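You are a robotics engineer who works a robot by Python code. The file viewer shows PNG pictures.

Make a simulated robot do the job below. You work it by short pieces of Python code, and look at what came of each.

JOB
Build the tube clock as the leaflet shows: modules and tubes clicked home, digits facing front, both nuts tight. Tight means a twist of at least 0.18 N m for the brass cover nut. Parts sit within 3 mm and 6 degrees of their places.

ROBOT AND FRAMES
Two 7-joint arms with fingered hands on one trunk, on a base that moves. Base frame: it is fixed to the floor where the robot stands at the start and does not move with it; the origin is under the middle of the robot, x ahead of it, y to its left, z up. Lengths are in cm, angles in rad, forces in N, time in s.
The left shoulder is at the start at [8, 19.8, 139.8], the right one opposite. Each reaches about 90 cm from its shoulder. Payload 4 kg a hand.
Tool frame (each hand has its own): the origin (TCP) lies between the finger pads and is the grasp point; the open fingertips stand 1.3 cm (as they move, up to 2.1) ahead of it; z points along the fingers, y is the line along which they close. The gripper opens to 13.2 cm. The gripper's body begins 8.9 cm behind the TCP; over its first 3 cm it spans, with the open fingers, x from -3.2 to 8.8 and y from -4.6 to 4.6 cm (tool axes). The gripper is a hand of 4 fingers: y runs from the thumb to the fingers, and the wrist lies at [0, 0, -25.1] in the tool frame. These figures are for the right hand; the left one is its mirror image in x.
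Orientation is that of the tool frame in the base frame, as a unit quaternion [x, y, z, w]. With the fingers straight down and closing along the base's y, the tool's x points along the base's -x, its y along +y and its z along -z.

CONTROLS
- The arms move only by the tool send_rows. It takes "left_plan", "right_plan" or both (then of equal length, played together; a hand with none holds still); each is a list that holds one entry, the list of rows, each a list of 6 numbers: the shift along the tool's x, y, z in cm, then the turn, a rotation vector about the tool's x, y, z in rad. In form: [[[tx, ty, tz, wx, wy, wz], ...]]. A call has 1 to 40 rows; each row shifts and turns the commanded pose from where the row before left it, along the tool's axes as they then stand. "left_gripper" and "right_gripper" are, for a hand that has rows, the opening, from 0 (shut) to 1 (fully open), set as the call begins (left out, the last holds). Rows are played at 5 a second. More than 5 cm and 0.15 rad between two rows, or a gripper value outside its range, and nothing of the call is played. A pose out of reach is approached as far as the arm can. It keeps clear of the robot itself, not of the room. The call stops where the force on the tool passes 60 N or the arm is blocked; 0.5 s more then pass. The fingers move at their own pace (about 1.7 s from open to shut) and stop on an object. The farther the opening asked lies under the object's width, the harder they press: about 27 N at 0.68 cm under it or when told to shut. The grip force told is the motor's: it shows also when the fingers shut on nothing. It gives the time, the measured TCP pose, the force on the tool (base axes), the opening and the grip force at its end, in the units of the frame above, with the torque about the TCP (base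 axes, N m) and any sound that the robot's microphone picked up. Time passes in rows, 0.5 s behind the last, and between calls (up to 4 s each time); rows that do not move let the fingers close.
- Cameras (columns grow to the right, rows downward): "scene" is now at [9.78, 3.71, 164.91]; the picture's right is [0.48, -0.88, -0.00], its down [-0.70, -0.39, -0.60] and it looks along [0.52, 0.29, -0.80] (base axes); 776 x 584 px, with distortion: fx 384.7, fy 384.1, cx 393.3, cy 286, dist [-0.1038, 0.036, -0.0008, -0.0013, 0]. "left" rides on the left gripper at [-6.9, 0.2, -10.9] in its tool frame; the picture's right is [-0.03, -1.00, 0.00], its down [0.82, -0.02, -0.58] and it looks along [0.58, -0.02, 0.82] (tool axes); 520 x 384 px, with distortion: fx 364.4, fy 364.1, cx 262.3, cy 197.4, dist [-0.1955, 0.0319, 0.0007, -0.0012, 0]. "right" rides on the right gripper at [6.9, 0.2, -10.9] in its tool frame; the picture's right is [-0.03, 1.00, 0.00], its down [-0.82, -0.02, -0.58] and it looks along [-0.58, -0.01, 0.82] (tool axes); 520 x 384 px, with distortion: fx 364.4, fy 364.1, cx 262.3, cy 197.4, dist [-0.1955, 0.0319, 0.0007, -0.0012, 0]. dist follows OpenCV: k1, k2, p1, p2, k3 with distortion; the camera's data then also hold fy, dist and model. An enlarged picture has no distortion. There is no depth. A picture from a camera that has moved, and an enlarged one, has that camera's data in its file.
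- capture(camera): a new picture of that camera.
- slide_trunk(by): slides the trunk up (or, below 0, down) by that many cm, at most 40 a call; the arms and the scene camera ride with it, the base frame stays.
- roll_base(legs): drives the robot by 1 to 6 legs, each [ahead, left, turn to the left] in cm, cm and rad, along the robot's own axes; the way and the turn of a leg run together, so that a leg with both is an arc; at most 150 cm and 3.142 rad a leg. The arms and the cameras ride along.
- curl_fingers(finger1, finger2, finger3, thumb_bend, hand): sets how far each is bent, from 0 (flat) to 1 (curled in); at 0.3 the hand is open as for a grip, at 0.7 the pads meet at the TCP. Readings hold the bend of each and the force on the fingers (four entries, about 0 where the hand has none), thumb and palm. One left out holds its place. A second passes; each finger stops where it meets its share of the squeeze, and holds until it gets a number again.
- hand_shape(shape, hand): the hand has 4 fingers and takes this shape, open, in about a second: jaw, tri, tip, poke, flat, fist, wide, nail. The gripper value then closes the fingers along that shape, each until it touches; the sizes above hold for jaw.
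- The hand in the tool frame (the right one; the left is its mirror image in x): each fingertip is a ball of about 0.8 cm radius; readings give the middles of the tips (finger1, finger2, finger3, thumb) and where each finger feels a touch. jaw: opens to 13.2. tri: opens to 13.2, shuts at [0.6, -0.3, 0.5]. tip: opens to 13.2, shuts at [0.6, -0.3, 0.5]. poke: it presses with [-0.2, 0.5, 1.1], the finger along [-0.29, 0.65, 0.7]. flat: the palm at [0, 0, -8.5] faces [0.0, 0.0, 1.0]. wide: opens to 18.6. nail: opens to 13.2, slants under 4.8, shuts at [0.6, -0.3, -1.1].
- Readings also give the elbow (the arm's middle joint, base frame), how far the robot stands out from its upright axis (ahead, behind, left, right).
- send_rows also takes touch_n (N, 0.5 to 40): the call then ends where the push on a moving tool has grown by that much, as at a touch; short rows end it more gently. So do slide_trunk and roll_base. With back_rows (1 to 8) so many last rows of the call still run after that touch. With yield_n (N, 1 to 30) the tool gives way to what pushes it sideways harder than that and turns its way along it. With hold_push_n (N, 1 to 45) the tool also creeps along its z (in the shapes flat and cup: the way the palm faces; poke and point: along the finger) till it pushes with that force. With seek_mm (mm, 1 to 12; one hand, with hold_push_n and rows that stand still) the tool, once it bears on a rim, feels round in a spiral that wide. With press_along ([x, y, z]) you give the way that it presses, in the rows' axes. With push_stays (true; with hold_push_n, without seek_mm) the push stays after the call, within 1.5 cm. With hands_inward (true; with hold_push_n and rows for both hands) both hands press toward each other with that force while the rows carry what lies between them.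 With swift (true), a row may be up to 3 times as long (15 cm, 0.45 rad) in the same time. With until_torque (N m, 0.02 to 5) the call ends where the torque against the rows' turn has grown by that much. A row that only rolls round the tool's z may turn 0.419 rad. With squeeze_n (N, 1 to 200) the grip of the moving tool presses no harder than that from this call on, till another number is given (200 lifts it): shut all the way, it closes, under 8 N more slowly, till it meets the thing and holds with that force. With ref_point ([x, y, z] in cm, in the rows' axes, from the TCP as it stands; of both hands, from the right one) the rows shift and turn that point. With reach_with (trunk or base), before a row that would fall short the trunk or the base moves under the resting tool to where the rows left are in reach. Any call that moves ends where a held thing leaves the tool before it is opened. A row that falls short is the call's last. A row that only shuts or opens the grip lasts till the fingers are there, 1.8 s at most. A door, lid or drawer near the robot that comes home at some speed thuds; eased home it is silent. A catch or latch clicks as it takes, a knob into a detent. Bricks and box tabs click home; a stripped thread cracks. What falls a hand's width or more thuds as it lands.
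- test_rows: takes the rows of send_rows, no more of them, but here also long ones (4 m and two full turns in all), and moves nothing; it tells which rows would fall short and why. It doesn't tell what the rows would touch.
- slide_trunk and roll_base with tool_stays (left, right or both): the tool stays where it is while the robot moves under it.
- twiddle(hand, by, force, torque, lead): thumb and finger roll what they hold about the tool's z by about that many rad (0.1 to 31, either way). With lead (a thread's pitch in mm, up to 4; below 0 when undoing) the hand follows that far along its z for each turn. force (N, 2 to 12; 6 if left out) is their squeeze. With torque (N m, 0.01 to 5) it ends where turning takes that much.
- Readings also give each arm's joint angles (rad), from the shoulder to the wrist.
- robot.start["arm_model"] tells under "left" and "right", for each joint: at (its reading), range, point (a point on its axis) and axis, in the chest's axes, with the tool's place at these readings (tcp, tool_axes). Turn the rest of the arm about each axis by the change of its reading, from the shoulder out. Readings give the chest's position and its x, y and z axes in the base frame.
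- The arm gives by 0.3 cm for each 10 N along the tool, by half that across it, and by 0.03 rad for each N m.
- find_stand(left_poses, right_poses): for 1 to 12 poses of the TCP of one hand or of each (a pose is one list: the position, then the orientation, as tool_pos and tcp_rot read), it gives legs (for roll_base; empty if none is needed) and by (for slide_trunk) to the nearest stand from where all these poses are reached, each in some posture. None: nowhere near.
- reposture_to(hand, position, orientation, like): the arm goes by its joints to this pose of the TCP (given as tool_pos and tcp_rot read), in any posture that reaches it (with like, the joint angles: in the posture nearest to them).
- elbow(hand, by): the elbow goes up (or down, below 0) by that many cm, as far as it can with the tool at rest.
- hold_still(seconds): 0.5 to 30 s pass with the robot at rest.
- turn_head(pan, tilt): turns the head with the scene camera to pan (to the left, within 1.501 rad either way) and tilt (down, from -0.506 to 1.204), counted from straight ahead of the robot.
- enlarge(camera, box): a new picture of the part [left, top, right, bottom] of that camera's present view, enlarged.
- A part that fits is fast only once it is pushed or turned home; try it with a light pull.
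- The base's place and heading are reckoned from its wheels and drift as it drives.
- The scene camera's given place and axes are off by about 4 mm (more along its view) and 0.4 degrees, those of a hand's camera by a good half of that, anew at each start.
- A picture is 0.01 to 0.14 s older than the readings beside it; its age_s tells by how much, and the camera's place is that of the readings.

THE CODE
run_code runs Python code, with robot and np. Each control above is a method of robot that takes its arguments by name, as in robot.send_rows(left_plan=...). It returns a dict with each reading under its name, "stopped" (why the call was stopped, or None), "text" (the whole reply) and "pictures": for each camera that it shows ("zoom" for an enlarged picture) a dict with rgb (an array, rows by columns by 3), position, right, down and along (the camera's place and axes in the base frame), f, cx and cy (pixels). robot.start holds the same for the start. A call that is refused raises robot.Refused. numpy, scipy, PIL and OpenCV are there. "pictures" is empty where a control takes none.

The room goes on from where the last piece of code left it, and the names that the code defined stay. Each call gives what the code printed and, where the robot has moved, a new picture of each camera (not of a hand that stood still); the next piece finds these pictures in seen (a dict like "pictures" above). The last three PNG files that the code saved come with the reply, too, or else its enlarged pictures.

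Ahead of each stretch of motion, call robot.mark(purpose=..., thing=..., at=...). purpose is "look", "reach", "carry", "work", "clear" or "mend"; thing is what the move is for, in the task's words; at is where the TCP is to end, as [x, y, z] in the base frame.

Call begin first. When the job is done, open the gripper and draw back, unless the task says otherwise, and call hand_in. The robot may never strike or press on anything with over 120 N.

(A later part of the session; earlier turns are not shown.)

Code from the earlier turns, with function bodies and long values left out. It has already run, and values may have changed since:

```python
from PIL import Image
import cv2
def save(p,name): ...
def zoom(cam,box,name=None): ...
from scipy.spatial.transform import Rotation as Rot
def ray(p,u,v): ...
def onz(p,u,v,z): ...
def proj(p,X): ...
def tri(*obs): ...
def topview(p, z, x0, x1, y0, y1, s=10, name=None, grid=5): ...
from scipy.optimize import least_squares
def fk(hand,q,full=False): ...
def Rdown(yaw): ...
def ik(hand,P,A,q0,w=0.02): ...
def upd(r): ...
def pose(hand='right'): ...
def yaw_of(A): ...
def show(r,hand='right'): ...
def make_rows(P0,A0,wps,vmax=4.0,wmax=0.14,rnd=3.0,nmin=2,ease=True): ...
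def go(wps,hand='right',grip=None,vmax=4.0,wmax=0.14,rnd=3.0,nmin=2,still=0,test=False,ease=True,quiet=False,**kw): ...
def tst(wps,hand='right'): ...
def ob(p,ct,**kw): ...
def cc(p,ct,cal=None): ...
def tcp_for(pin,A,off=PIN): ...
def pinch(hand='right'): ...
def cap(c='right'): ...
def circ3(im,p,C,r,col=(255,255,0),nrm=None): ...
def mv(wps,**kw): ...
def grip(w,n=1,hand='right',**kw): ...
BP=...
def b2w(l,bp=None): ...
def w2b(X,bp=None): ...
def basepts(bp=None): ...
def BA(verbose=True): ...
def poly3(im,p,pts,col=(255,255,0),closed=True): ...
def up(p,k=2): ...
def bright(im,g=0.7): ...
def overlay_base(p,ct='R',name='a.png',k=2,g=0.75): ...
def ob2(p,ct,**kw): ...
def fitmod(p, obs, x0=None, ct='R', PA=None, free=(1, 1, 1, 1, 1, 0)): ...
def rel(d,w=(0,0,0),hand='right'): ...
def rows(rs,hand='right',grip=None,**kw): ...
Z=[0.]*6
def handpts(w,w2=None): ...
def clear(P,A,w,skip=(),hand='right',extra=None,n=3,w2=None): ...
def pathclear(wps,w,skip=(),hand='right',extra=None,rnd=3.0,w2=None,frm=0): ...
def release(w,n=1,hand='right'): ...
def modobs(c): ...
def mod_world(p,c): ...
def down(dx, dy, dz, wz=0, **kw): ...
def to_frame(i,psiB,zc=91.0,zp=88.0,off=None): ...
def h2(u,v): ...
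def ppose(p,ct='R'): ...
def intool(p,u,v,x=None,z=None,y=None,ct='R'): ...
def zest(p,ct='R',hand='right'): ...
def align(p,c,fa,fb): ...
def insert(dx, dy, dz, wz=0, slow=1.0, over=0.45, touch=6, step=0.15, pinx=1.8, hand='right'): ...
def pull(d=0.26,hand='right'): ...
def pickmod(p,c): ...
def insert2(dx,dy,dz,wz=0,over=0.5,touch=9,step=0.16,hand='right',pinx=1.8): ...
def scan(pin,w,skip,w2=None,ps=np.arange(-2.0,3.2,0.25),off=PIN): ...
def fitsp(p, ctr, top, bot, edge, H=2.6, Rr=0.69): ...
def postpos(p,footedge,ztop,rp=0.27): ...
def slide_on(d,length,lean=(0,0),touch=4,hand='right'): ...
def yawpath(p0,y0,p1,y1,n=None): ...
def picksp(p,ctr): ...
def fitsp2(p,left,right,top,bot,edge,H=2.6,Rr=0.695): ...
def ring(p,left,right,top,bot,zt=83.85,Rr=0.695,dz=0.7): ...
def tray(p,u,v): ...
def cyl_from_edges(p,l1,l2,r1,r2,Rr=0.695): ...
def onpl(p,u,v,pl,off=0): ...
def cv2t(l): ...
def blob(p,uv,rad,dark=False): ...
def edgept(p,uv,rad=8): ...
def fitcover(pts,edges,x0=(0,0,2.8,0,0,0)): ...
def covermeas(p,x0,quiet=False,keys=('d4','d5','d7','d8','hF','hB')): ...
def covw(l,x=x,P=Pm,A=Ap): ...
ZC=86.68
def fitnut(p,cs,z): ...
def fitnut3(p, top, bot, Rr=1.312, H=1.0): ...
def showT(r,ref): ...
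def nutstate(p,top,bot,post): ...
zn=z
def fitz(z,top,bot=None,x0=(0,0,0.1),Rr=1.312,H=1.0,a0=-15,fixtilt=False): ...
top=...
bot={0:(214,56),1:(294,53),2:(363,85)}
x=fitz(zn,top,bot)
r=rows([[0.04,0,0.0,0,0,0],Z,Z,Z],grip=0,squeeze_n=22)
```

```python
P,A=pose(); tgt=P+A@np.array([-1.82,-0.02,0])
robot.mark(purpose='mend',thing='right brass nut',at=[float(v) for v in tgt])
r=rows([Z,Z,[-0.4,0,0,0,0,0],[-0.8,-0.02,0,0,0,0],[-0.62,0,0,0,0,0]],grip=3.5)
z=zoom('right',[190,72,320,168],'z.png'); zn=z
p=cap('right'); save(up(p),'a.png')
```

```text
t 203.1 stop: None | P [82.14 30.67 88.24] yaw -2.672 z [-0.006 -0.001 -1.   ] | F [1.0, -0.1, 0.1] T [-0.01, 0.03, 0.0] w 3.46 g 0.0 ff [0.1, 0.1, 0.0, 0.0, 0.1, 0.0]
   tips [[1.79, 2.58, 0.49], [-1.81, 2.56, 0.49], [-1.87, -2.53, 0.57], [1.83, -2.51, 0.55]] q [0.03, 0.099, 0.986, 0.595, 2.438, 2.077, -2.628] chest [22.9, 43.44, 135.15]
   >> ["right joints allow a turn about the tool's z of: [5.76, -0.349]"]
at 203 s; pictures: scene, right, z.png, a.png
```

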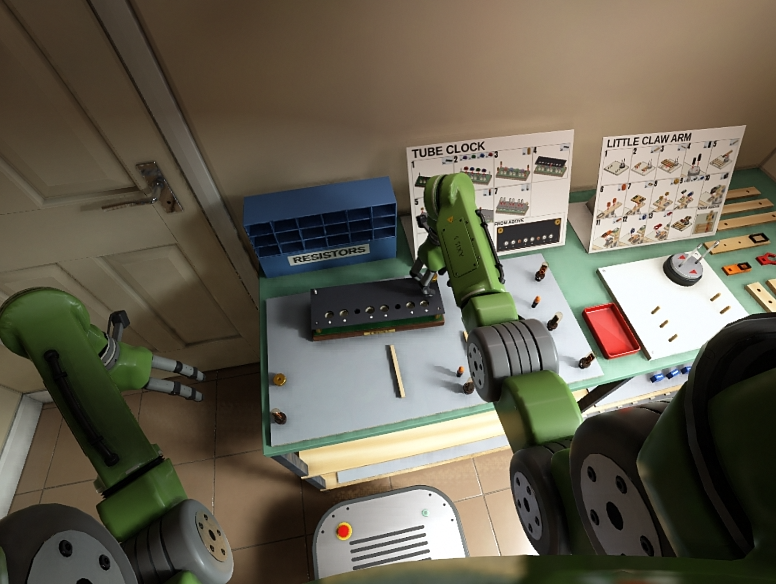

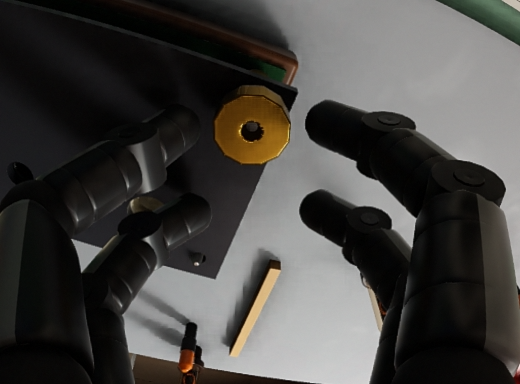

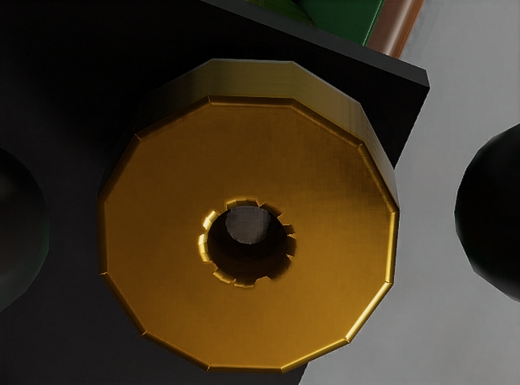

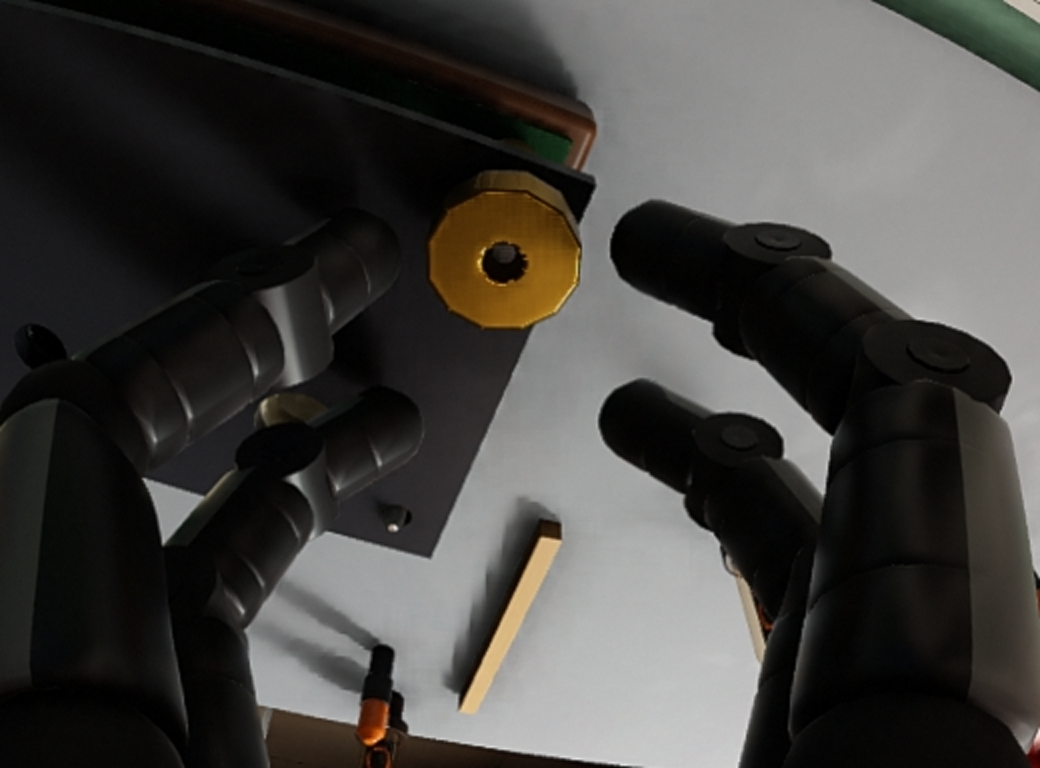

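```python
top=dict(enumerate([(209,97),(294,98),(362,142),(398,211),(394,283),(351,343),(283,372),(208,369),(141,335),(102,274),(100,202),(137,134)]))
bot={0:(213,60),1:(294,61),2:(357,103)}
x=fitz(zn,top,bot,x0=(1.8,0,0.1)); x2=fitz(zn,top,bot,x0=(1.8,0,.1),fixtilt=True)
def postdepth(z,x,uv):
    P,A=ppose(z); o,d=ray(cc(z,'R'),*uv); o=A.T@(o-P); d=A.T@d
    s=np.linalg.lstsq(np.c_[[0,0,1.],-d],o-x[:3],rcond=None)[0]; return s[0]
print(postdepth(zn,x2,(247,224)), zest(zn)-x2[2])
def autonut(z,x0=(1.8,0,0.1),dbg=None):
    P,A=ppose(z); q=cc(z,'R'); im=z['rgb'].astype(float)
    g=(im[...,0]-im[...,2])/(im[...,0]+im[...,2]+25)
    from scipy.ndimage import map_coordinates,gaussian_filter,label,binary_fill_holes
    g=gaussian_filter(g,1.0)
    m=(g>0.42)&(im[...,1]>0.45*im[...,0])&(im[...,1]<0.95*im[...,0]); m=cv2.morphologyEx(m.astype(np.uint8),cv2.MORPH_OPEN,np.ones((5,5)))
    cs,_=cv2.findContours(m,cv2.RETR_EXTERNAL,cv2.CHAIN_APPROX_NONE); c=max(cs,key=cv2.contourArea)[:,0].astype(float)
    ymin,ymax=c[:,1].min(),c[:,1].max(); c=c[c[:,1]>ymin+0.42*(ymax-ymin)][::3]
    c=c[(c[:,1]<im.shape[0]-2)]
    rays=[ray(q,*uv) for uv in c]; O=A.T@(rays[0][0]-P); D=np.array([A.T@d for o,d in rays])
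    def f(x):
        X=O+D*((x[2]+0.05-O[2])/D[:,2])[:,None]; v=X[:,:2]-x[:2]; a=np.arctan2(v[:,1],v[:,0])-x[3]
        a=(a+np.pi/12)%(np.pi/6)-np.pi/12
        return np.hypot(*v.T)*np.cos(a)-1.262
    best=min((least_squares(f,list(x0)+[a],loss='soft_l1',f_scale=0.01) for a in (-.17,0,.17)),key=lambda s:s.cost)
    x=best.x.copy(); x[3]=(x[3]+np.pi/12)%(np.pi/6)-np.pi/12
    print('auto nut xyz,yaw',x,'med res %.3f'%np.median(np.abs(best.fun))); return x
xa=autonut(zn)
```

```text
nut [1.731 0.009 0.136 0.005 0.002 0.064] rms 0.9327598377566455
nut [1.731 0.008 0.139 0.    0.    0.063] rms 0.9169847753024519
0.42236678851149423 88.1375460872895
auto nut xyz,yaw [ 1.73  -0.007  0.131  0.074] med res 0.005
at 203 s; pictures: none, as the robot has not moved
```

```python
robot.mark(purpose='work',thing='right brass nut',at=[82.1,30.7,88.3])
r=rows([[-0.09,-0.02,0.03,0,0,0.065],Z,Z,Z,Z],grip=0,squeeze_n=12,ref_point=[1.8,0,0.5])
print(r.get('right_mean force'),r.get('right_touch')); showT(r,[1.82,0.03,0.5])
z=zoom('right',[190,72,320,168],'z.png'); xa=autonut(z)
```

```text
t 204.6 stop: None | P [82.08 30.85 88.39] yaw -2.731 z [-0.008  0.    -1.   ] | F [0.2, -0.1, 0.9] T [0.03, -0.01, -0.01] w 1.32 g 3.3 ff [0.7, 0.0, 0.1, 0.1, 0.7, 0.1]
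   tips [[1.79, 1.9, 0.6], [-1.77, 0.56, 0.48], [-1.81, -0.91, 0.59], [1.85, -1.9, 0.66]] q [0.028, 0.098, 0.984, 0.604, 2.433, 2.086, -2.574] chest [22.92, 43.47, 135.15]
   >> ['right_touch: [[1.97, 1.22, 0.67], -, -, [1.73, -1.24, 0.67]]', "right joints allow a turn about the tool's z of: [5.76, -0.524]"]
[-0.04, 0.16, 0.18] [[1.97, 1.22, 0.67], None, None, [1.73, -1.24, 0.67]]
   F tool [ 0.026 -0.163 -0.18 ] torque about nut (z up) -0.013 nut axis [83.756 31.55 ]
auto nut xyz,yaw [ 1.867 -0.016  0.144  0.004] med res 0.004
at 205 s; pictures: scene, right, z.png
```

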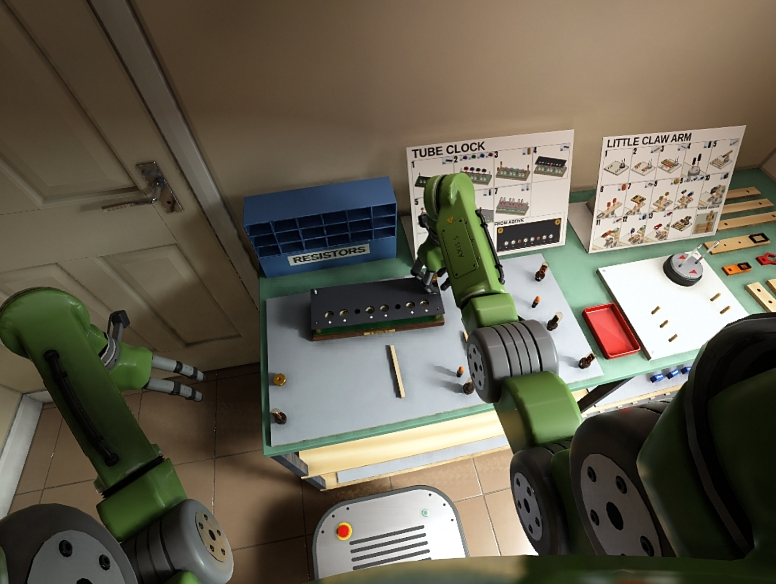

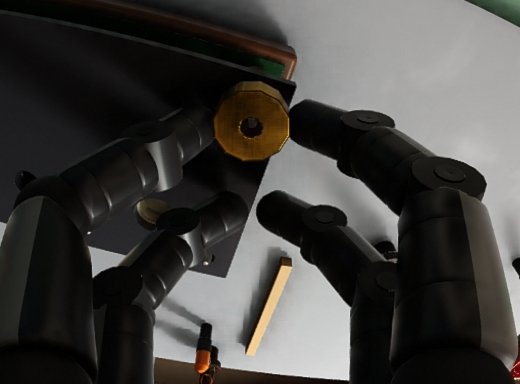

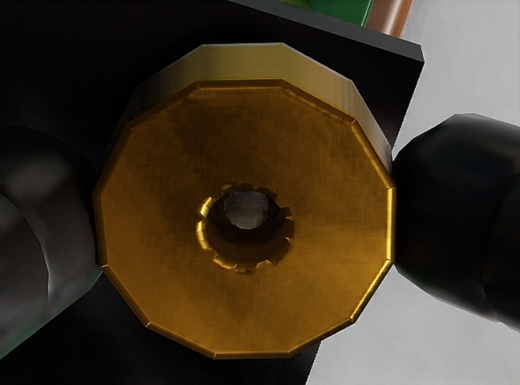

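```python
REF=[1.85,0.0,0.6]
robot.mark(purpose='work',thing='right brass nut',at=[83.7,29.7,88.2])
n=36; w=np.r_[.6,np.ones(n-2),.6]; w=w/w.sum()*(np.pi*10/6)
r=rows([[0,0,0,0,0,float(a)] for a in w]+[Z,Z],ref_point=REF,hold_push_n=4,until_torque=0.25)
print(r['text']); showT(r,REF)
z=zoom('right',[190,72,320,168],'z.png'); xa=autonut(z); zn=z
```

```text
t 212.7 stop: None | P [83.73 29.85 88.01] yaw -1.685 z [ 0.002  0.004 -1.   ] | F [0.7, -2.1, 3.3] T [0.05, -0.04, 0.01] w 1.39 g 12.4 ff [12.3, 0.0, 0.1, 0.1, 11.8, 0.0]
   tips [[1.72, 1.71, 0.45], [-1.86, 0.41, 0.35], [-1.82, -0.59, 0.41], [1.85, -1.79, 0.51]] q [0.056, 0.38, 0.307, 1.143, 2.302, 2.307, 2.501] chest [22.9, 43.44, 135.15]
   >> ['right_touch: [[1.91, 1.27, 0.46], -, -, [1.73, -1.11, 0.51]]', "right joints allow a turn about the tool's z of: [0.524, -5.76]"]
clock: 212.7
left_tool_pos: [55.32, 82.85, 97.29]
left_tcp_rot: [-0.072, 0.997, 0.001, -0.001]
left_wrist_force: [-0.3, -0.6, -0.4]
left_mean force: [-0.13, 0.07, -0.08]
left_torque: [0.0, 0.01, -0.01]
left_width: 13.19
left_gripper_force: 0.1
left_shape: jaw
left_bend: [0.3, 0.3, 0.3, 0.3]
left_finger forces: [0.1, 0.1, 0.0, 0.1, 0.0, 0.0]
left_fingertips: [[-1.75, 7.45, 0.53], [1.82, 7.47, 0.51], [1.79, -7.43, 0.53], [-1.77, -7.4, 0.47]]
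left_joint angles: [0.449, -0.663, 1.445, 1.236, 1.157, -2.71, 2.279]
left_elbow: [30.94, 66.67, 112.39]
right_tool_pos: [83.73, 29.85, 88.01]
right_tcp_rot: [0.746, 0.665, 0.002, -0.001]
right_wrist_force: [0.7, -2.1, 3.3]
right_mean force: [0.34, -1.44, 3.91]
right_torque: [0.05, -0.04, 0.01]
right_width: 1.39
right_gripper_force: 12.4
right_shape: tip
right_bend: [0.65, 0.72, 0.71, 0.64]
right_finger forces: [12.3, 0.0, 0.1, 0.1, 11.8, 0.0]
right_fingertips: [[1.72, 1.71, 0.45], [-1.86, 0.41, 0.35], [-1.82, -0.59, 0.41], [1.85, -1.79, 0.51]]
right_touch: [[1.91, 1.27, 0.46], -, -, [1.73, -1.11, 0.51]]
right_joint angles: [0.056, 0.38, 0.307, 1.143, 2.302, 2.307, 2.501]
right_elbow: [53.01, 26.74, 108.6]
right joints allow a turn about the tool's z of: [0.524, -5.76]
trunk travel left (down, up): [-75.7, 8.3]
robot x, y, heading: [22.46, 43.35, 0.144]
stands out: [64.6, 27.5, 42.5, 28.5]
chest position: [22.9, 43.44, 135.15]
chest axes: [[0.9894, 0.1455, -0.0017], [-0.1455, 0.9894, -0.0001], [0.0017, 0.0004, 1.0]]
head pan, tilt: [-0.202, 0.979]
   F tool [-1.375  0.507 -3.915] torque about nut (z up) 0.019 nut axis [83.943 31.69 ]
auto nut xyz,yaw [ 1.749  0.004  0.093 -0.074] med res 0.028
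at 213 s; pictures: scene, right, z.png
```

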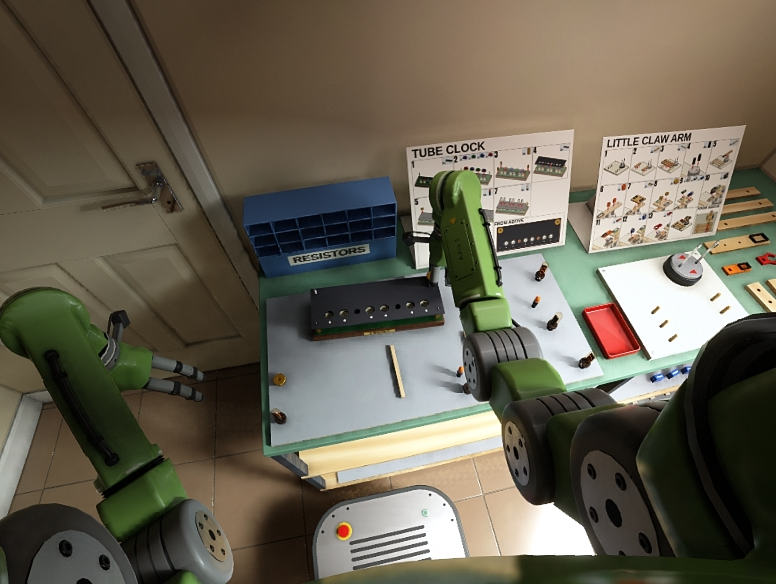

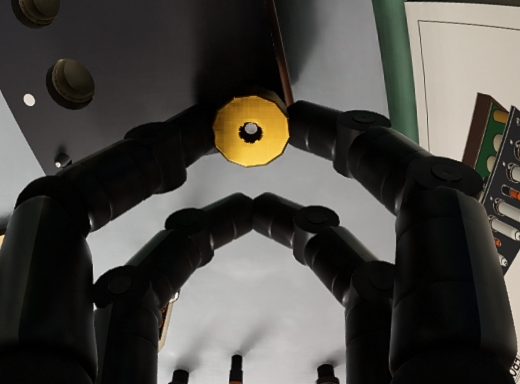

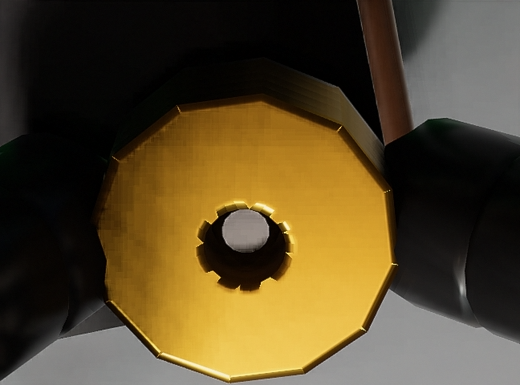

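```python
top=dict(enumerate([(179,106),(262,96),(341,126),(390,190),(396,264),(366,331),(304,373),(229,382),(157,357),(107,301),(95,226),(118,160)]))
x=fitz(zn,top,None,x0=(1.8,0,0.1)); x2=fitz(zn,top,None,x0=(1.8,0,.1),fixtilt=True)
print(postdepth(zn,x2,(245,231)), zest(zn)-x2[2])
s=cap('scene'); uv=proj(cc(s,'S'),[83.78,31.72,87.5]); z=zoom('scene',[uv[0]-30,uv[1]-22,uv[0]+30,uv[1]+22],'z.png')
```

```text
nut [ 1.709 -0.016  0.107  0.004 -0.045 -0.107] rms 1.3297039277678409
nut [ 1.749 -0.012  0.011  0.    -0.001 -0.107] rms 1.6276936714369465
0.3649081447209998 87.97404607764979
at 213 s; pictures: z.png
```

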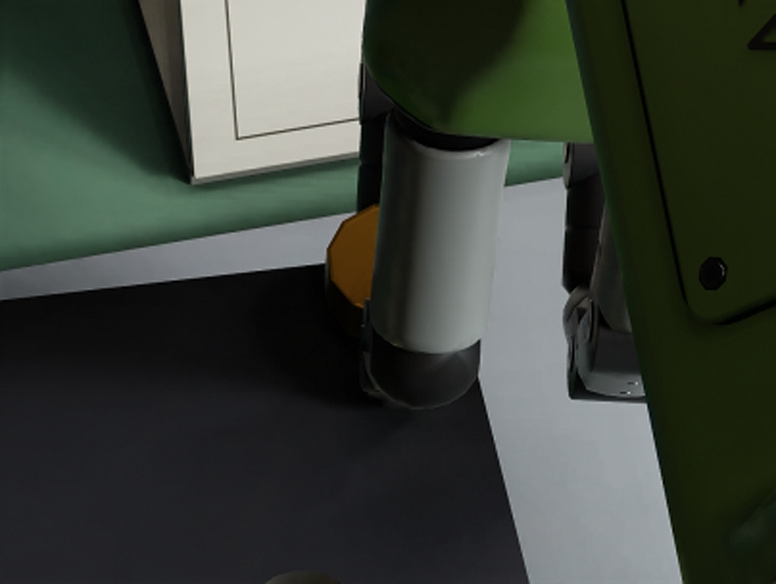

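```python
def prof(total,mx):
    n=int(np.ceil(abs(total)/mx+1.0)); w=np.r_[.5,np.ones(n-2),.5]
    while abs(total)/w.sum()>mx: w=np.r_[.5,np.ones(len(w)-1),.5]
    return w/w.sum()*total
def back(ang=np.pi*10/6,lift=0.1,ref=(1.8,0,0.6),dxy=(0,0),w=3.4):
    a=prof(-ang,0.40)
    rs=[[0,0,-lift*.5,0,0,0],[dxy[0],dxy[1],-lift*.5,0,0,0]]+[[0,0,0,0,0,float(x)] for x in a]
    r=rows(rs,grip=w,ref_point=list(ref),swift=True)
    z=zoom('right',[190,72,320,168],'z.png'); xa=autonut(z); print('TCP z %.2f nut top %.2f'%(zest(z),zest(z)-xa[2])); return r,z,xa
robot.mark(purpose='work',thing='right brass nut',at=[82.1,30.8,88.1])
r,zn,xa=back(lift=0.2)
```

```text
t 216.5 stop: None | P [82.03 30.83 87.89] yaw -2.727 z [-0.006  0.001 -1.   ] | F [0.7, 0.3, 1.1] T [-0.03, -0.02, -0.01] w 3.39 g 0.1 ff [0.0, 0.0, 0.1, 0.0, 0.2, 0.0]
   tips [[1.84, 2.46, 0.49], [-1.87, 2.51, 0.51], [-1.78, -2.4, 0.44], [1.84, -2.54, 0.5]] q [0.028, 0.108, 0.918, 0.675, 2.421, 2.108, -2.587] chest [22.94, 43.45, 135.15]
   >> ["right joints allow a turn about the tool's z of: [5.76, -0.524]"]
auto nut xyz,yaw [ 1.68   0.007 -0.116 -0.101] med res 0.004
TCP z 87.99 nut top 88.10
at 217 s; pictures: scene, right, z.png
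```

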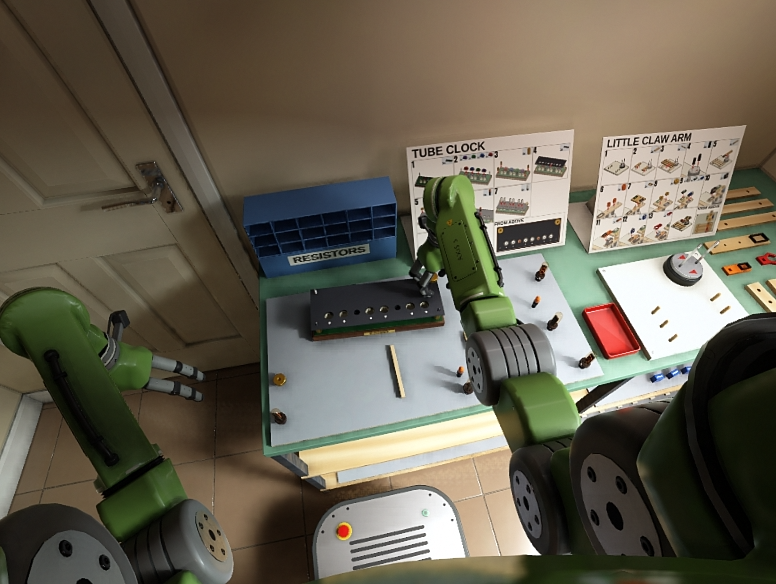

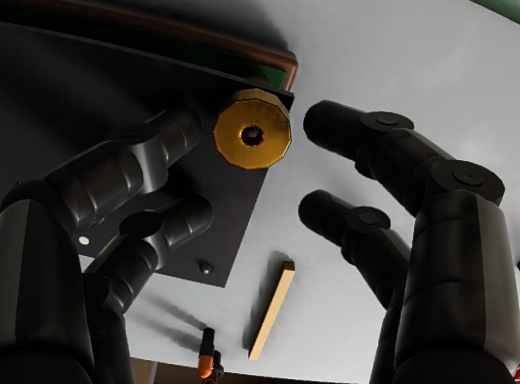

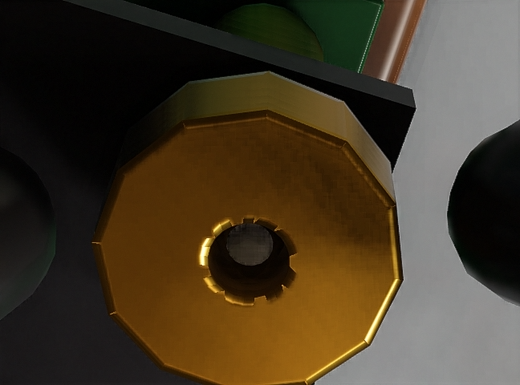

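```python
NB=[186,72,320,176]
z=zoom('right',NB,'z.png'); xa=autonut(z); zn=z
z2=zoom('right',[233,118,273,154],'z2.png')
print(proj(cc(z2,'R'),ppose(z2)[0]+ppose(z2)[1]@xa[:3]))
```

```text
auto nut xyz,yaw [ 1.674  0.007 -0.106 -0.104] med res 0.004
[245.741 200.919]
at 217 s; pictures: z.png, z2.png
```

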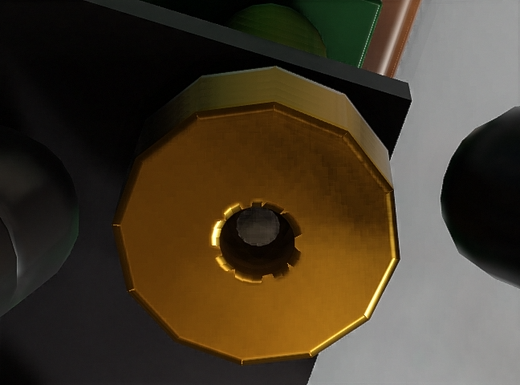

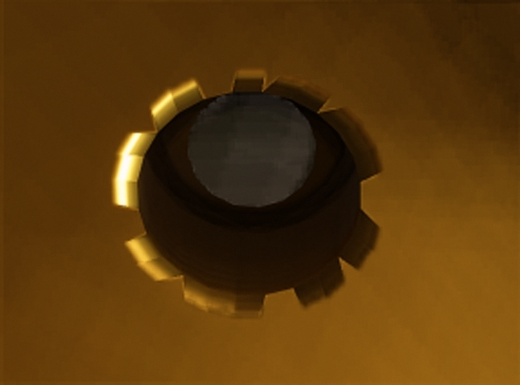

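```python
print(postdepth(z2,xa,(252,149)))
def back(ang=np.pi*10/6,lift=0.1,ref=(1.8,0,0.6),dxy=(0,0),w=3.4):
    a=prof(-ang,0.40)
    rs=[[0,0,0,0,0,0],[dxy[0],dxy[1],-lift,0,0,0]]+[[0,0,0,0,0,float(x)] for x in a]
    r=rows(rs,grip=w,ref_point=list(ref),swift=True)
    z=zoom('right',NB,'z.png'); xa=autonut(z); print('TCP z %.2f nut top %.2f'%(zest(z),zest(z)-xa[2])); return r,z,xa
def stroke(xa,dz=0,ang=np.pi*10/6,mx=0.3,sq=12,tq=0.2,feed=0.016,nz=3):
    a=prof(ang,mx)
    rs=[[float(xa[0]-1.83),float(xa[1]),dz,0,0,float(xa[3])]]+[Z]*nz+[[0,0,float(x*feed),0,0,float(x)] for x in a]
    r=rows(rs,grip=0,squeeze_n=sq,ref_point=[1.83,0,0.6],swift=bool(mx>0.15),until_torque=tq); showT(r,[1.83,0,0.6])
    z=zoom('right',NB,'z0.png'); xb=autonut(z); return r,z,xb
robot.mark(purpose='work',thing='right brass nut',at=[83.7,29.8,88.05])
r,z,xb=stroke(xa,dz=-0.15)
```

```text
0.3769245132872851
t 221.9 stop: None | P [83.64 29.7  87.98] yaw -1.575 z [-0.001 -0.001 -1.   ] | F [0.3, 0.9, 0.1] T [-0.03, 0.01, 0.03] w 1.18 g 12.0 ff [11.1, 0.0, 0.0, 0.1, 10.9, 0.1]
   tips [[1.8, 1.77, 0.46], [-1.71, 0.49, 0.45], [-1.83, -0.54, 0.39], [1.89, -1.68, 0.45]] q [0.054, 0.394, 0.278, 1.169, 2.279, 2.328, 2.379] chest [23.0, 43.55, 135.07]
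   >> ['right_touch: [[1.77, 1.25, 0.49], -, -, [1.88, -1.23, 0.48]]', "right joints allow a turn about the tool's z of: [0.524, -5.585]"]
   F tool [ 0.901  0.296 -0.102] torque about nut (z up) 0.035 nut axis [83.647 31.529]
auto nut xyz,yaw [ 1.543  0.005  0.481 -0.166] med res 0.010
at 222 s; pictures: scene, right, z0.png
```

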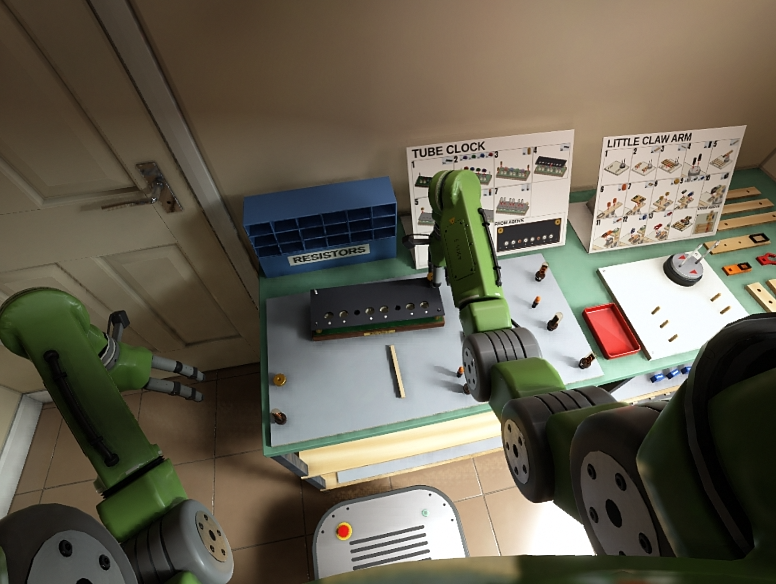

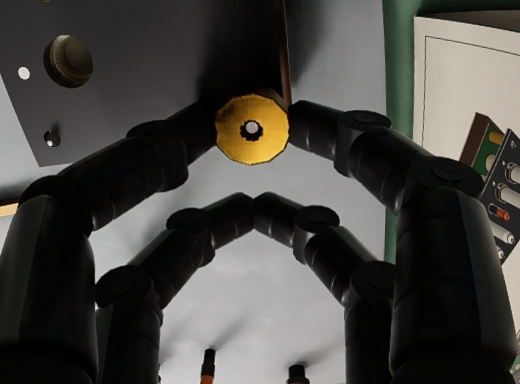

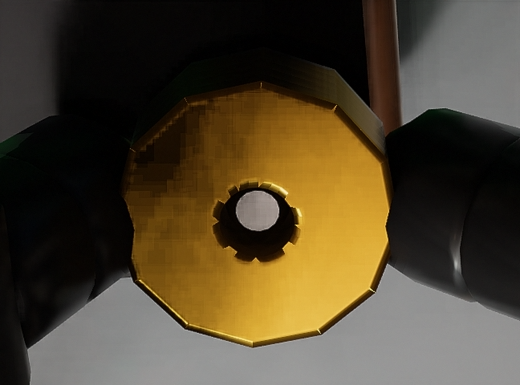

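```python
robot.mark(purpose='work',thing='right brass nut',at=[82.1,30.8,88.1])
r,zn,xa=back(lift=0.08,ref=(1.83,0,0.6),ang=np.pi*10/6+0.1)
z2=zoom('right',[233,112,273,148],'z2.png')
print(proj(cc(z2,'R'),ppose(z2)[0]+ppose(z2)[1]@xa[:3]))
```

```text
t 227.8 stop: None | P [82.08 30.5  88.21] yaw -2.536 z [-0.007  0.002 -1.   ] | F [-0.5, 0.5, -0.7] T [-0.01, 0.0, 0.01] w 3.25 g 0.0 ff [0.0, 0.0, 0.0, 0.0, 0.1, 0.1]
   tips [[1.85, 2.45, 0.47], [-1.8, 2.44, 0.49], [-1.85, -2.36, 0.43], [1.83, -2.47, 0.54]] q [0.037, 0.103, 0.948, 0.646, 2.428, 2.1, -2.787] chest [22.99, 43.53, 135.13]
   >> ["right joints allow a turn about the tool's z of: [5.934, -0.175]"]
auto nut xyz,yaw [ 1.752 -0.103  0.311 -0.095] med res 0.013
TCP z 88.19 nut top 87.88
[214.106 186.438]
at 228 s; pictures: scene, right, z.png, z2.png
```

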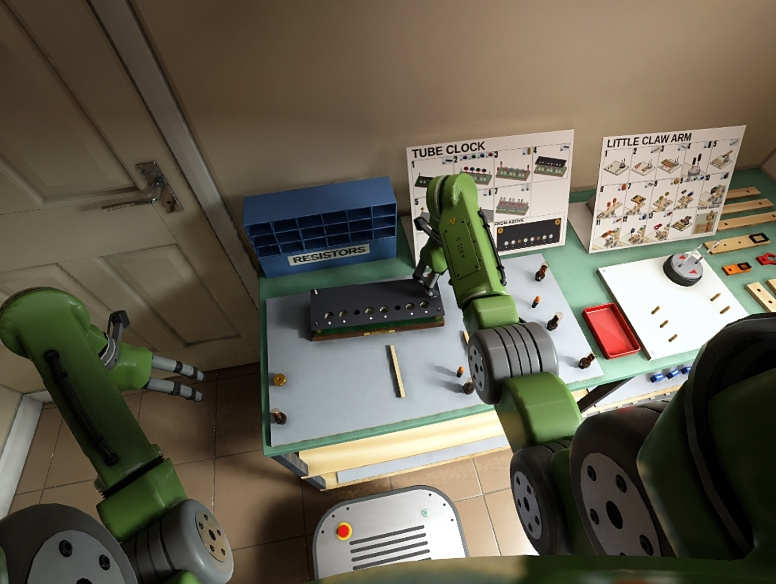

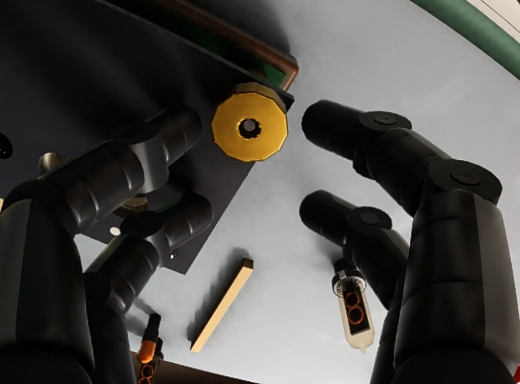

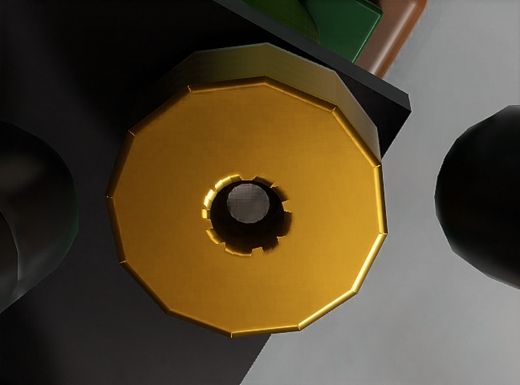

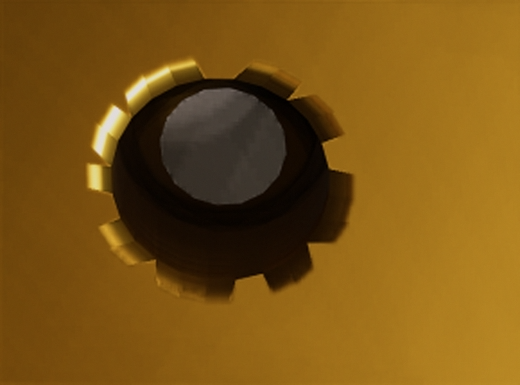

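```python
BETA=5.40
def cycle(xa,ztcp,zn,first_yaw=True,**kw):
    x=xa.copy(); x[0]=np.clip(x[0],1.68,1.98); x[1]=np.clip(x[1],-.15,.15); x[3]=0
    dz=float(np.clip(zest(zn)-ztcp,-.15,.15))
    r,z,xb=stroke(x,dz=dz,ang=BETA,**kw)
    return r,z,xb
for k in range(3):
    robot.mark(purpose='work',thing='right brass nut',at=[83.7,29.8,88.0])
    r,z,xb=cycle(xa,88.1,zn)
    if r['stopped'] or np.linalg.norm(r['right_wrist_force'])>7: break
    robot.mark(purpose='work',thing='right brass nut',at=[82.1,30.6,88.1])
    r,zn,xa=back(lift=0.08,ref=(1.83,0,0.6),ang=BETA)
    if r['stopped'] or abs(xa[0]-1.8)>.3 or abs(xa[1])>.25: break
z2=zoom('right',[233,112,273,148],'z2.png')
print(proj(cc(z2,'R'),ppose(z2)[0]+ppose(z2)[1]@xa[:3]))
```

```text
t 233.0 stop: None | P [83.36 29.62 87.97] yaw -1.643 z [-0.    -0.003 -1.   ] | F [-1.0, -3.6, -0.7] T [-0.04, 0.02, 0.03] w 1.28 g 11.5 ff [10.4, 0.1, 0.1, 0.0, 11.6, 0.1]
   tips [[1.77, 1.69, 0.51], [-1.74, 0.58, 0.4], [-1.78, -0.5, 0.51], [1.77, -1.69, 0.46]] q [0.054, 0.387, 0.274, 1.182, 2.278, 2.332, 2.445] chest [22.96, 43.36, 135.07]
   >> ['right_touch: [[1.83, 1.2, 0.52], -, -, [1.97, -1.22, 0.48]]', "right joints allow a turn about the tool's z of: [0.524, -5.585]"]
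   F tool [-3.661 -0.738  0.71 ] torque about nut (z up) 0.017 nut axis [83.492 31.444]
auto nut xyz,yaw [ 1.697 -0.044  0.289 -0.228] med res 0.024
t 238.5 stop: None | P [81.98 30.56 88.09] yaw -2.524 z [-0.004  0.001 -1.   ] | F [-0.8, 0.2, 0.0] T [-0.02, 0.03, -0.02] w 3.49 g 0.0 ff [0.0, 0.1, 0.1, 0.0, 0.1, 0.0]
   tips [[1.76, 2.5, 0.49], [-1.79, 2.56, 0.57], [-1.78, -2.55, 0.48], [1.81, -2.53, 0.5]] q [0.037, 0.103, 0.916, 0.693, 2.412, 2.124, -2.806] chest [22.97, 43.61, 135.03]
   >> ["right joints allow a turn about the tool's z of: [5.934, -0.175]"]
auto nut xyz,yaw [ 1.646 -0.02   0.37  -0.095] med res 0.015
TCP z 88.16 nut top 87.79
t 243.8 stop: None | P [83.17 29.57 88.16] yaw -1.646 z [ 0.  0. -1.] | F [-0.1, -2.0, -0.1] T [-0.02, -0.02, -0.03] w 1.28 g 5.5 ff [10.5, 0.0, 0.0, 0.1, 10.1, 0.1]
   tips [[1.75, 1.82, 0.52], [-1.76, 0.52, 0.43], [-1.79, -0.53, 0.43], [1.83, -1.72, 0.55]] q [0.056, 0.389, 0.255, 1.21, 2.267, 2.347, 2.431] chest [22.97, 43.58, 135.03]
   >> ['right_touch: [[1.7, 1.35, 0.52], -, -, [1.88, -1.19, 0.5]]', "right joints allow a turn about the tool's z of: [0.524, -5.585]"]
   F tool [-2.002  0.05   0.1  ] torque about nut (z up) -0.029 nut axis [83.307 31.395]
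auto nut xyz,yaw [1.357 0.001 1.07  0.04 ] med res 0.042
t 248.7 stop: None | P [81.83 30.45 88.13] yaw -2.520 z [-0.004 -0.001 -1.   ] | F [-0.4, 0.0, 0.0] T [-0.02, 0.01, 0.03] w 3.39 g 0.0 ff [0.0, 0.1, 0.0, 0.1, 0.0, 0.0]
   tips [[1.79, 2.51, 0.53], [-1.83, 2.51, 0.5], [-1.82, -2.49, 0.53], [1.79, -2.58, 0.5]] q [0.037, 0.096, 0.913, 0.702, 2.414, 2.119, -2.81] chest [22.99, 43.49, 135.42]
   >> ["right joints allow a turn about the tool's z of: [5.934, -0.175]"]
auto nut xyz,yaw [ 1.669 -0.02   0.626 -0.167] med res 0.014
TCP z 88.15 nut top 87.52
t 254.8 stop: stopped in row 22 (right hand): the held thing left the tool; the commanded pose is now the measured one | P [84.84 29.34 88.24] yaw -0.905 z [ 0.001 -0.003 -1.   ] | F [2.6, -5.0, 0.4] T [-0.03, 0.0, 0.1] w 0.19 g 11.4 ff [0.0, 0.0, 0.0, 0.1, 0.0, 0.0]
   tips [[1.77, 0.09, 0.05], [-1.75, 0.52, 0.49], [-1.83, -0.43, 0.46], [1.8, -0.75, 0.19]] q [0.063, 0.422, 0.29, 1.098, 2.316, 2.271, 1.737] chest [23.02, 43.48, 135.41]
   >> ["right joints allow a turn about the tool's z of: [1.222, -4.887]", 'stopped in row 22 (right hand): the held thing left the tool; the commanded pose is now the measured one']
   F tool [-5.539 -1.045 -0.384] torque about nut (z up) 0.081 nut axis [83.71  30.777]
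auto nut xyz,yaw [ 2.909 -0.562 -3.736  0.103] med res 0.185
[243.781 168.842]
at 255 s; pictures: scene, right, z.png, z0.png, z2.png
```

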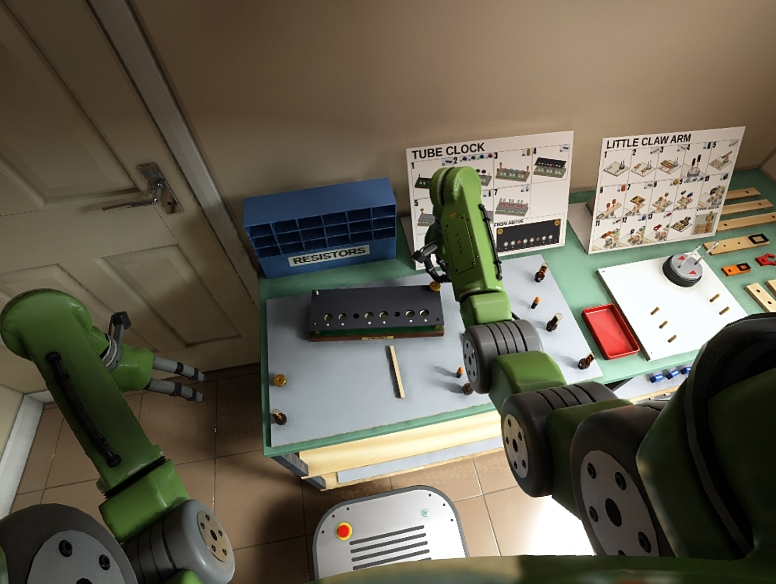

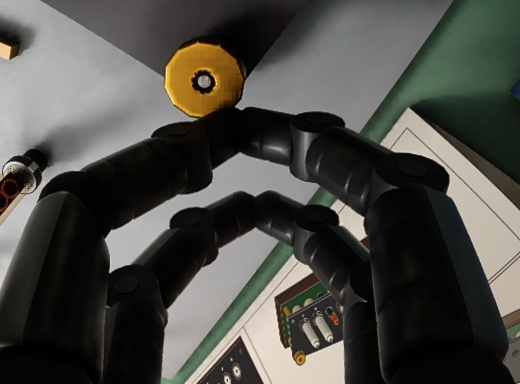

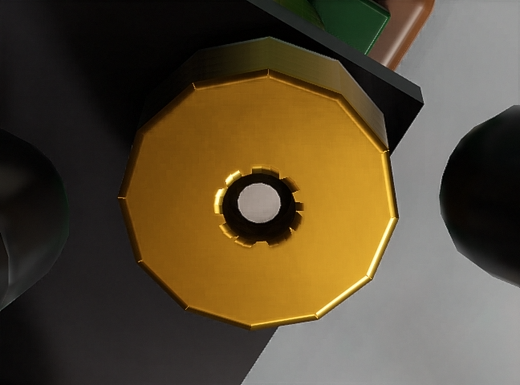

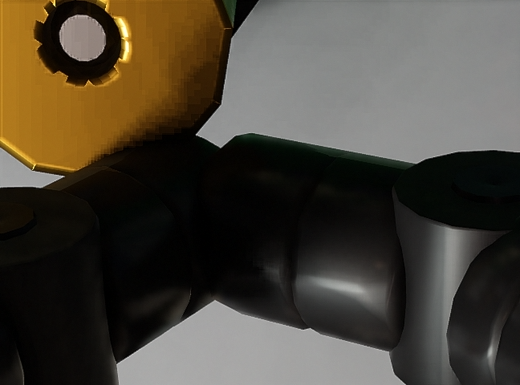

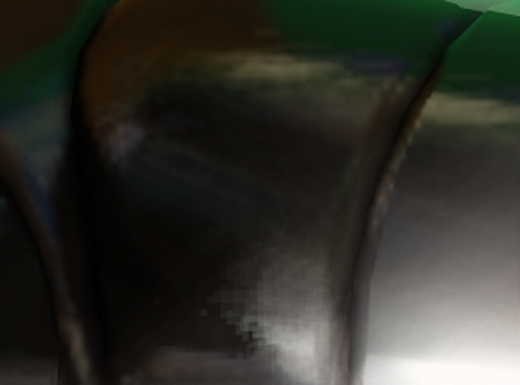

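```python
s=cap('scene')
print(BP)
zs=zoom('scene',[295,265,460,360],'zs.png')
zr=zoom('right',[140,20,280,130],'z.png')
```

```text
{'x0': 76.58071986704148, 'y0': 44.553793112104586, 'th': 0.08115569025348787, 'zs': 85.94430419141034, 'zb': 83.41457135964573, 'zf': 84.22975019983673, 'a': 1.5974534074739613, 'b': 4.486248811222336, 'c': 7.384677692808304, 'd': 10.593415897271624, 'fx': 4.862456483830647, 'fp': 5.569263570878244, 'fl': 1.7353966147134958, 'fw': 1.0281832263564645, 'pb': 6.135808890579905, 'pf': -1.8676520648835488, 'py': 13.378566786121418, 'zB': 87.8923024654439, 'zF': 87.00596926596192, 'zk': 85.94117924730485}
at 255 s; pictures: zs.png, z.png
```

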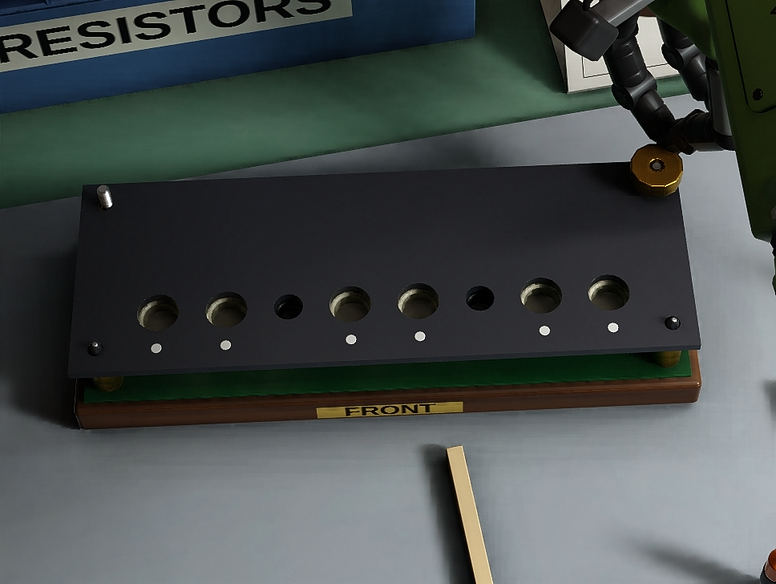

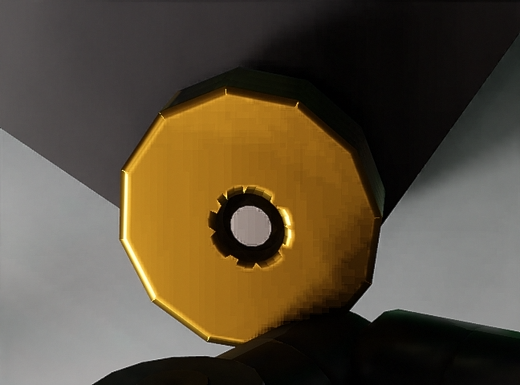

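```python
q=cc(zs,'S')
obs={'BLt':(103,188),'BRt':(657,165),'FLt':(94,344),'FRt':(674,320)}
B0=basepts()
for k,uv in obs.items(): print(k,onz(q,*uv,B0[k][2]),B0[k])
holes={1:(157.5,313),2:(226,310),3:(288.5,307),4:(350,304),5:(418,301),6:(480,298),7:(541,295),8:(608.5,292)}
def fitbase(q,obs,holes):
    def f(x):
        bp=dict(BP,x0=x[0],y0=x[1],th=x[2]); B=basepts(bp); e=[]
        for k,uv in obs.items(): e+=list(proj(q,B[k])-uv)
        for i,uv in holes.items(): e+=list(proj(q,np.r_[B['s%d'%i][:2],ZC])-uv)
        return np.array(e)
    s=least_squares(f,[BP['x0'],BP['y0'],BP['th']]); print(s.x,np.round(s.fun,1)); return s.x
xb_=fitbase(q,obs,holes)
top=dict(enumerate([(226,89),(298,102),(354,152),(381,219),(370,288)]+[None]*0))
top.update({7:(208,342),8:(152,302),9:(120,238),10:(123,170),11:(160,114)})
x=fitz(zr,top,None,x0=(3.3,-1.3,0.3),fixtilt=True); P,A=ppose(zr); print(P+A@x[:3],zest(zr)-x[2],postdepth(zr,x,(250,226)))
```

```text
BLt [81.674 58.038 87.892] [81.612 58.386 87.892]
BRt [81.501 31.238 87.892] [83.781 31.717 87.892]
FLt [73.645 58.15  87.006] [73.635 57.737 87.006]
FRt [73.395 31.316 87.006] [75.804 31.068 87.006]
[75.32  44.73  -0.007] [-0.8  2.2 -1.1  2.4  0.5  1.9 -0.9  0.7  0.5 -1.6  0.7 -1.6  0.2 -1.2  0.3 -0.9  0.3 -0.8 -0.3 -0.5  0.1 -0.1  0.5 -0. ]
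nut [ 3.386 -1.451  0.385 -0.    -0.     0.215] rms 0.8858587092486538
[81.47  31.139 87.816] 87.84035104245766 0.1382415183458639
at 255 s; pictures: none, as the robot has not moved
```

```python
BP.update(x0=75.32,y0=44.73,th=-0.007)
topm=dict(enumerate([(194,84),(268,71),(341,94),(388,151),(398,218),(372,279),(319,319),(252,328),(187,308),(137,261),(119,197),(140,131)]))
fitz(zn,topm,None,x0=(1.8,0,0.3),fixtilt=True)
def autonut(z,x0=(1.8,0,0.1),frac=0.42,show_=None,zfix=None):
    P,A=ppose(z); q=cc(z,'R'); im=z['rgb'].astype(float)
    from scipy.ndimage import gaussian_filter
    g=gaussian_filter((im[...,0]-im[...,2])/(im[...,0]+im[...,2]+25),0.7); d=gaussian_filter(im[...,0]-im[...,2],0.7)
    m=((g>0.30)|(d>55))&(im[...,1]>0.45*im[...,0])&(im[...,1]<1.01*im[...,0]); m=cv2.morphologyEx(m.astype(np.uint8),cv2.MORPH_CLOSE,np.ones((3,3))); m=cv2.morphologyEx(m,cv2.MORPH_OPEN,np.ones((5,5)))
    cs,_=cv2.findContours(m,cv2.RETR_EXTERNAL,cv2.CHAIN_APPROX_NONE); c=max(cs,key=cv2.contourArea)[:,0].astype(float)
    ymin,ymax=c[:,1].min(),c[:,1].max(); c=c[c[:,1]>ymin+frac*(ymax-ymin)][::3]
    c=c[(c[:,1]<im.shape[0]-2)]
    rays=[ray(q,*uv) for uv in c]; O=A.T@(rays[0][0]-P); D=np.array([A.T@d for o,d in rays])
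    def f(x):
        X=O+D*((x[2]+0.05-O[2])/D[:,2])[:,None]; v=X[:,:2]-x[:2]; a=np.arctan2(v[:,1],v[:,0])-x[3]
        a=(a+np.pi/12)%(np.pi/6)-np.pi/12
        e=np.hypot(*v.T)*np.cos(a)-1.265
        return e if zfix is None else np.r_[e,(x[2]-zfix)*np.ones(40)]
    best=min((least_squares(f,list(x0)+[a],loss='soft_l1',f_scale=0.01) for a in (-.17,0,.17)),key=lambda s:s.cost)
    x=best.x.copy(); x[3]=(x[3]+np.pi/12)%(np.pi/6)-np.pi/12
    print('auto nut xyz,yaw',x,'med res %.3f'%np.median(np.abs(best.fun)))
    if show_:
        o=z['rgb'].copy()
        for u,v in c: cv2.circle(o,(int(u),int(v)),1,(0,0,255),-1)
        Rm=Rot.from_rotvec([0,0,x[3]]).as_matrix()
        for i in range(12):
            a=np.radians(15+30*i); u,v=proj(q,P+A@(x[:3]+Rm@[1.312*np.cos(a),1.312*np.sin(a),.04])); cv2.circle(o,(int(round(u)),int(round(v))),2,(255,0,0),-1)
        Image.fromarray(o).save(show_)
    return x
autonut(zn,show_='z.png'); print(zest(zn))
```

```text
nut [ 1.78   0.031  0.414 -0.     0.    -0.154] rms 0.691481667215498
auto nut xyz,yaw [ 1.825  0.024  0.308 -0.159] med res 0.002
88.20495273827946
at 255 s; pictures: z.png
```

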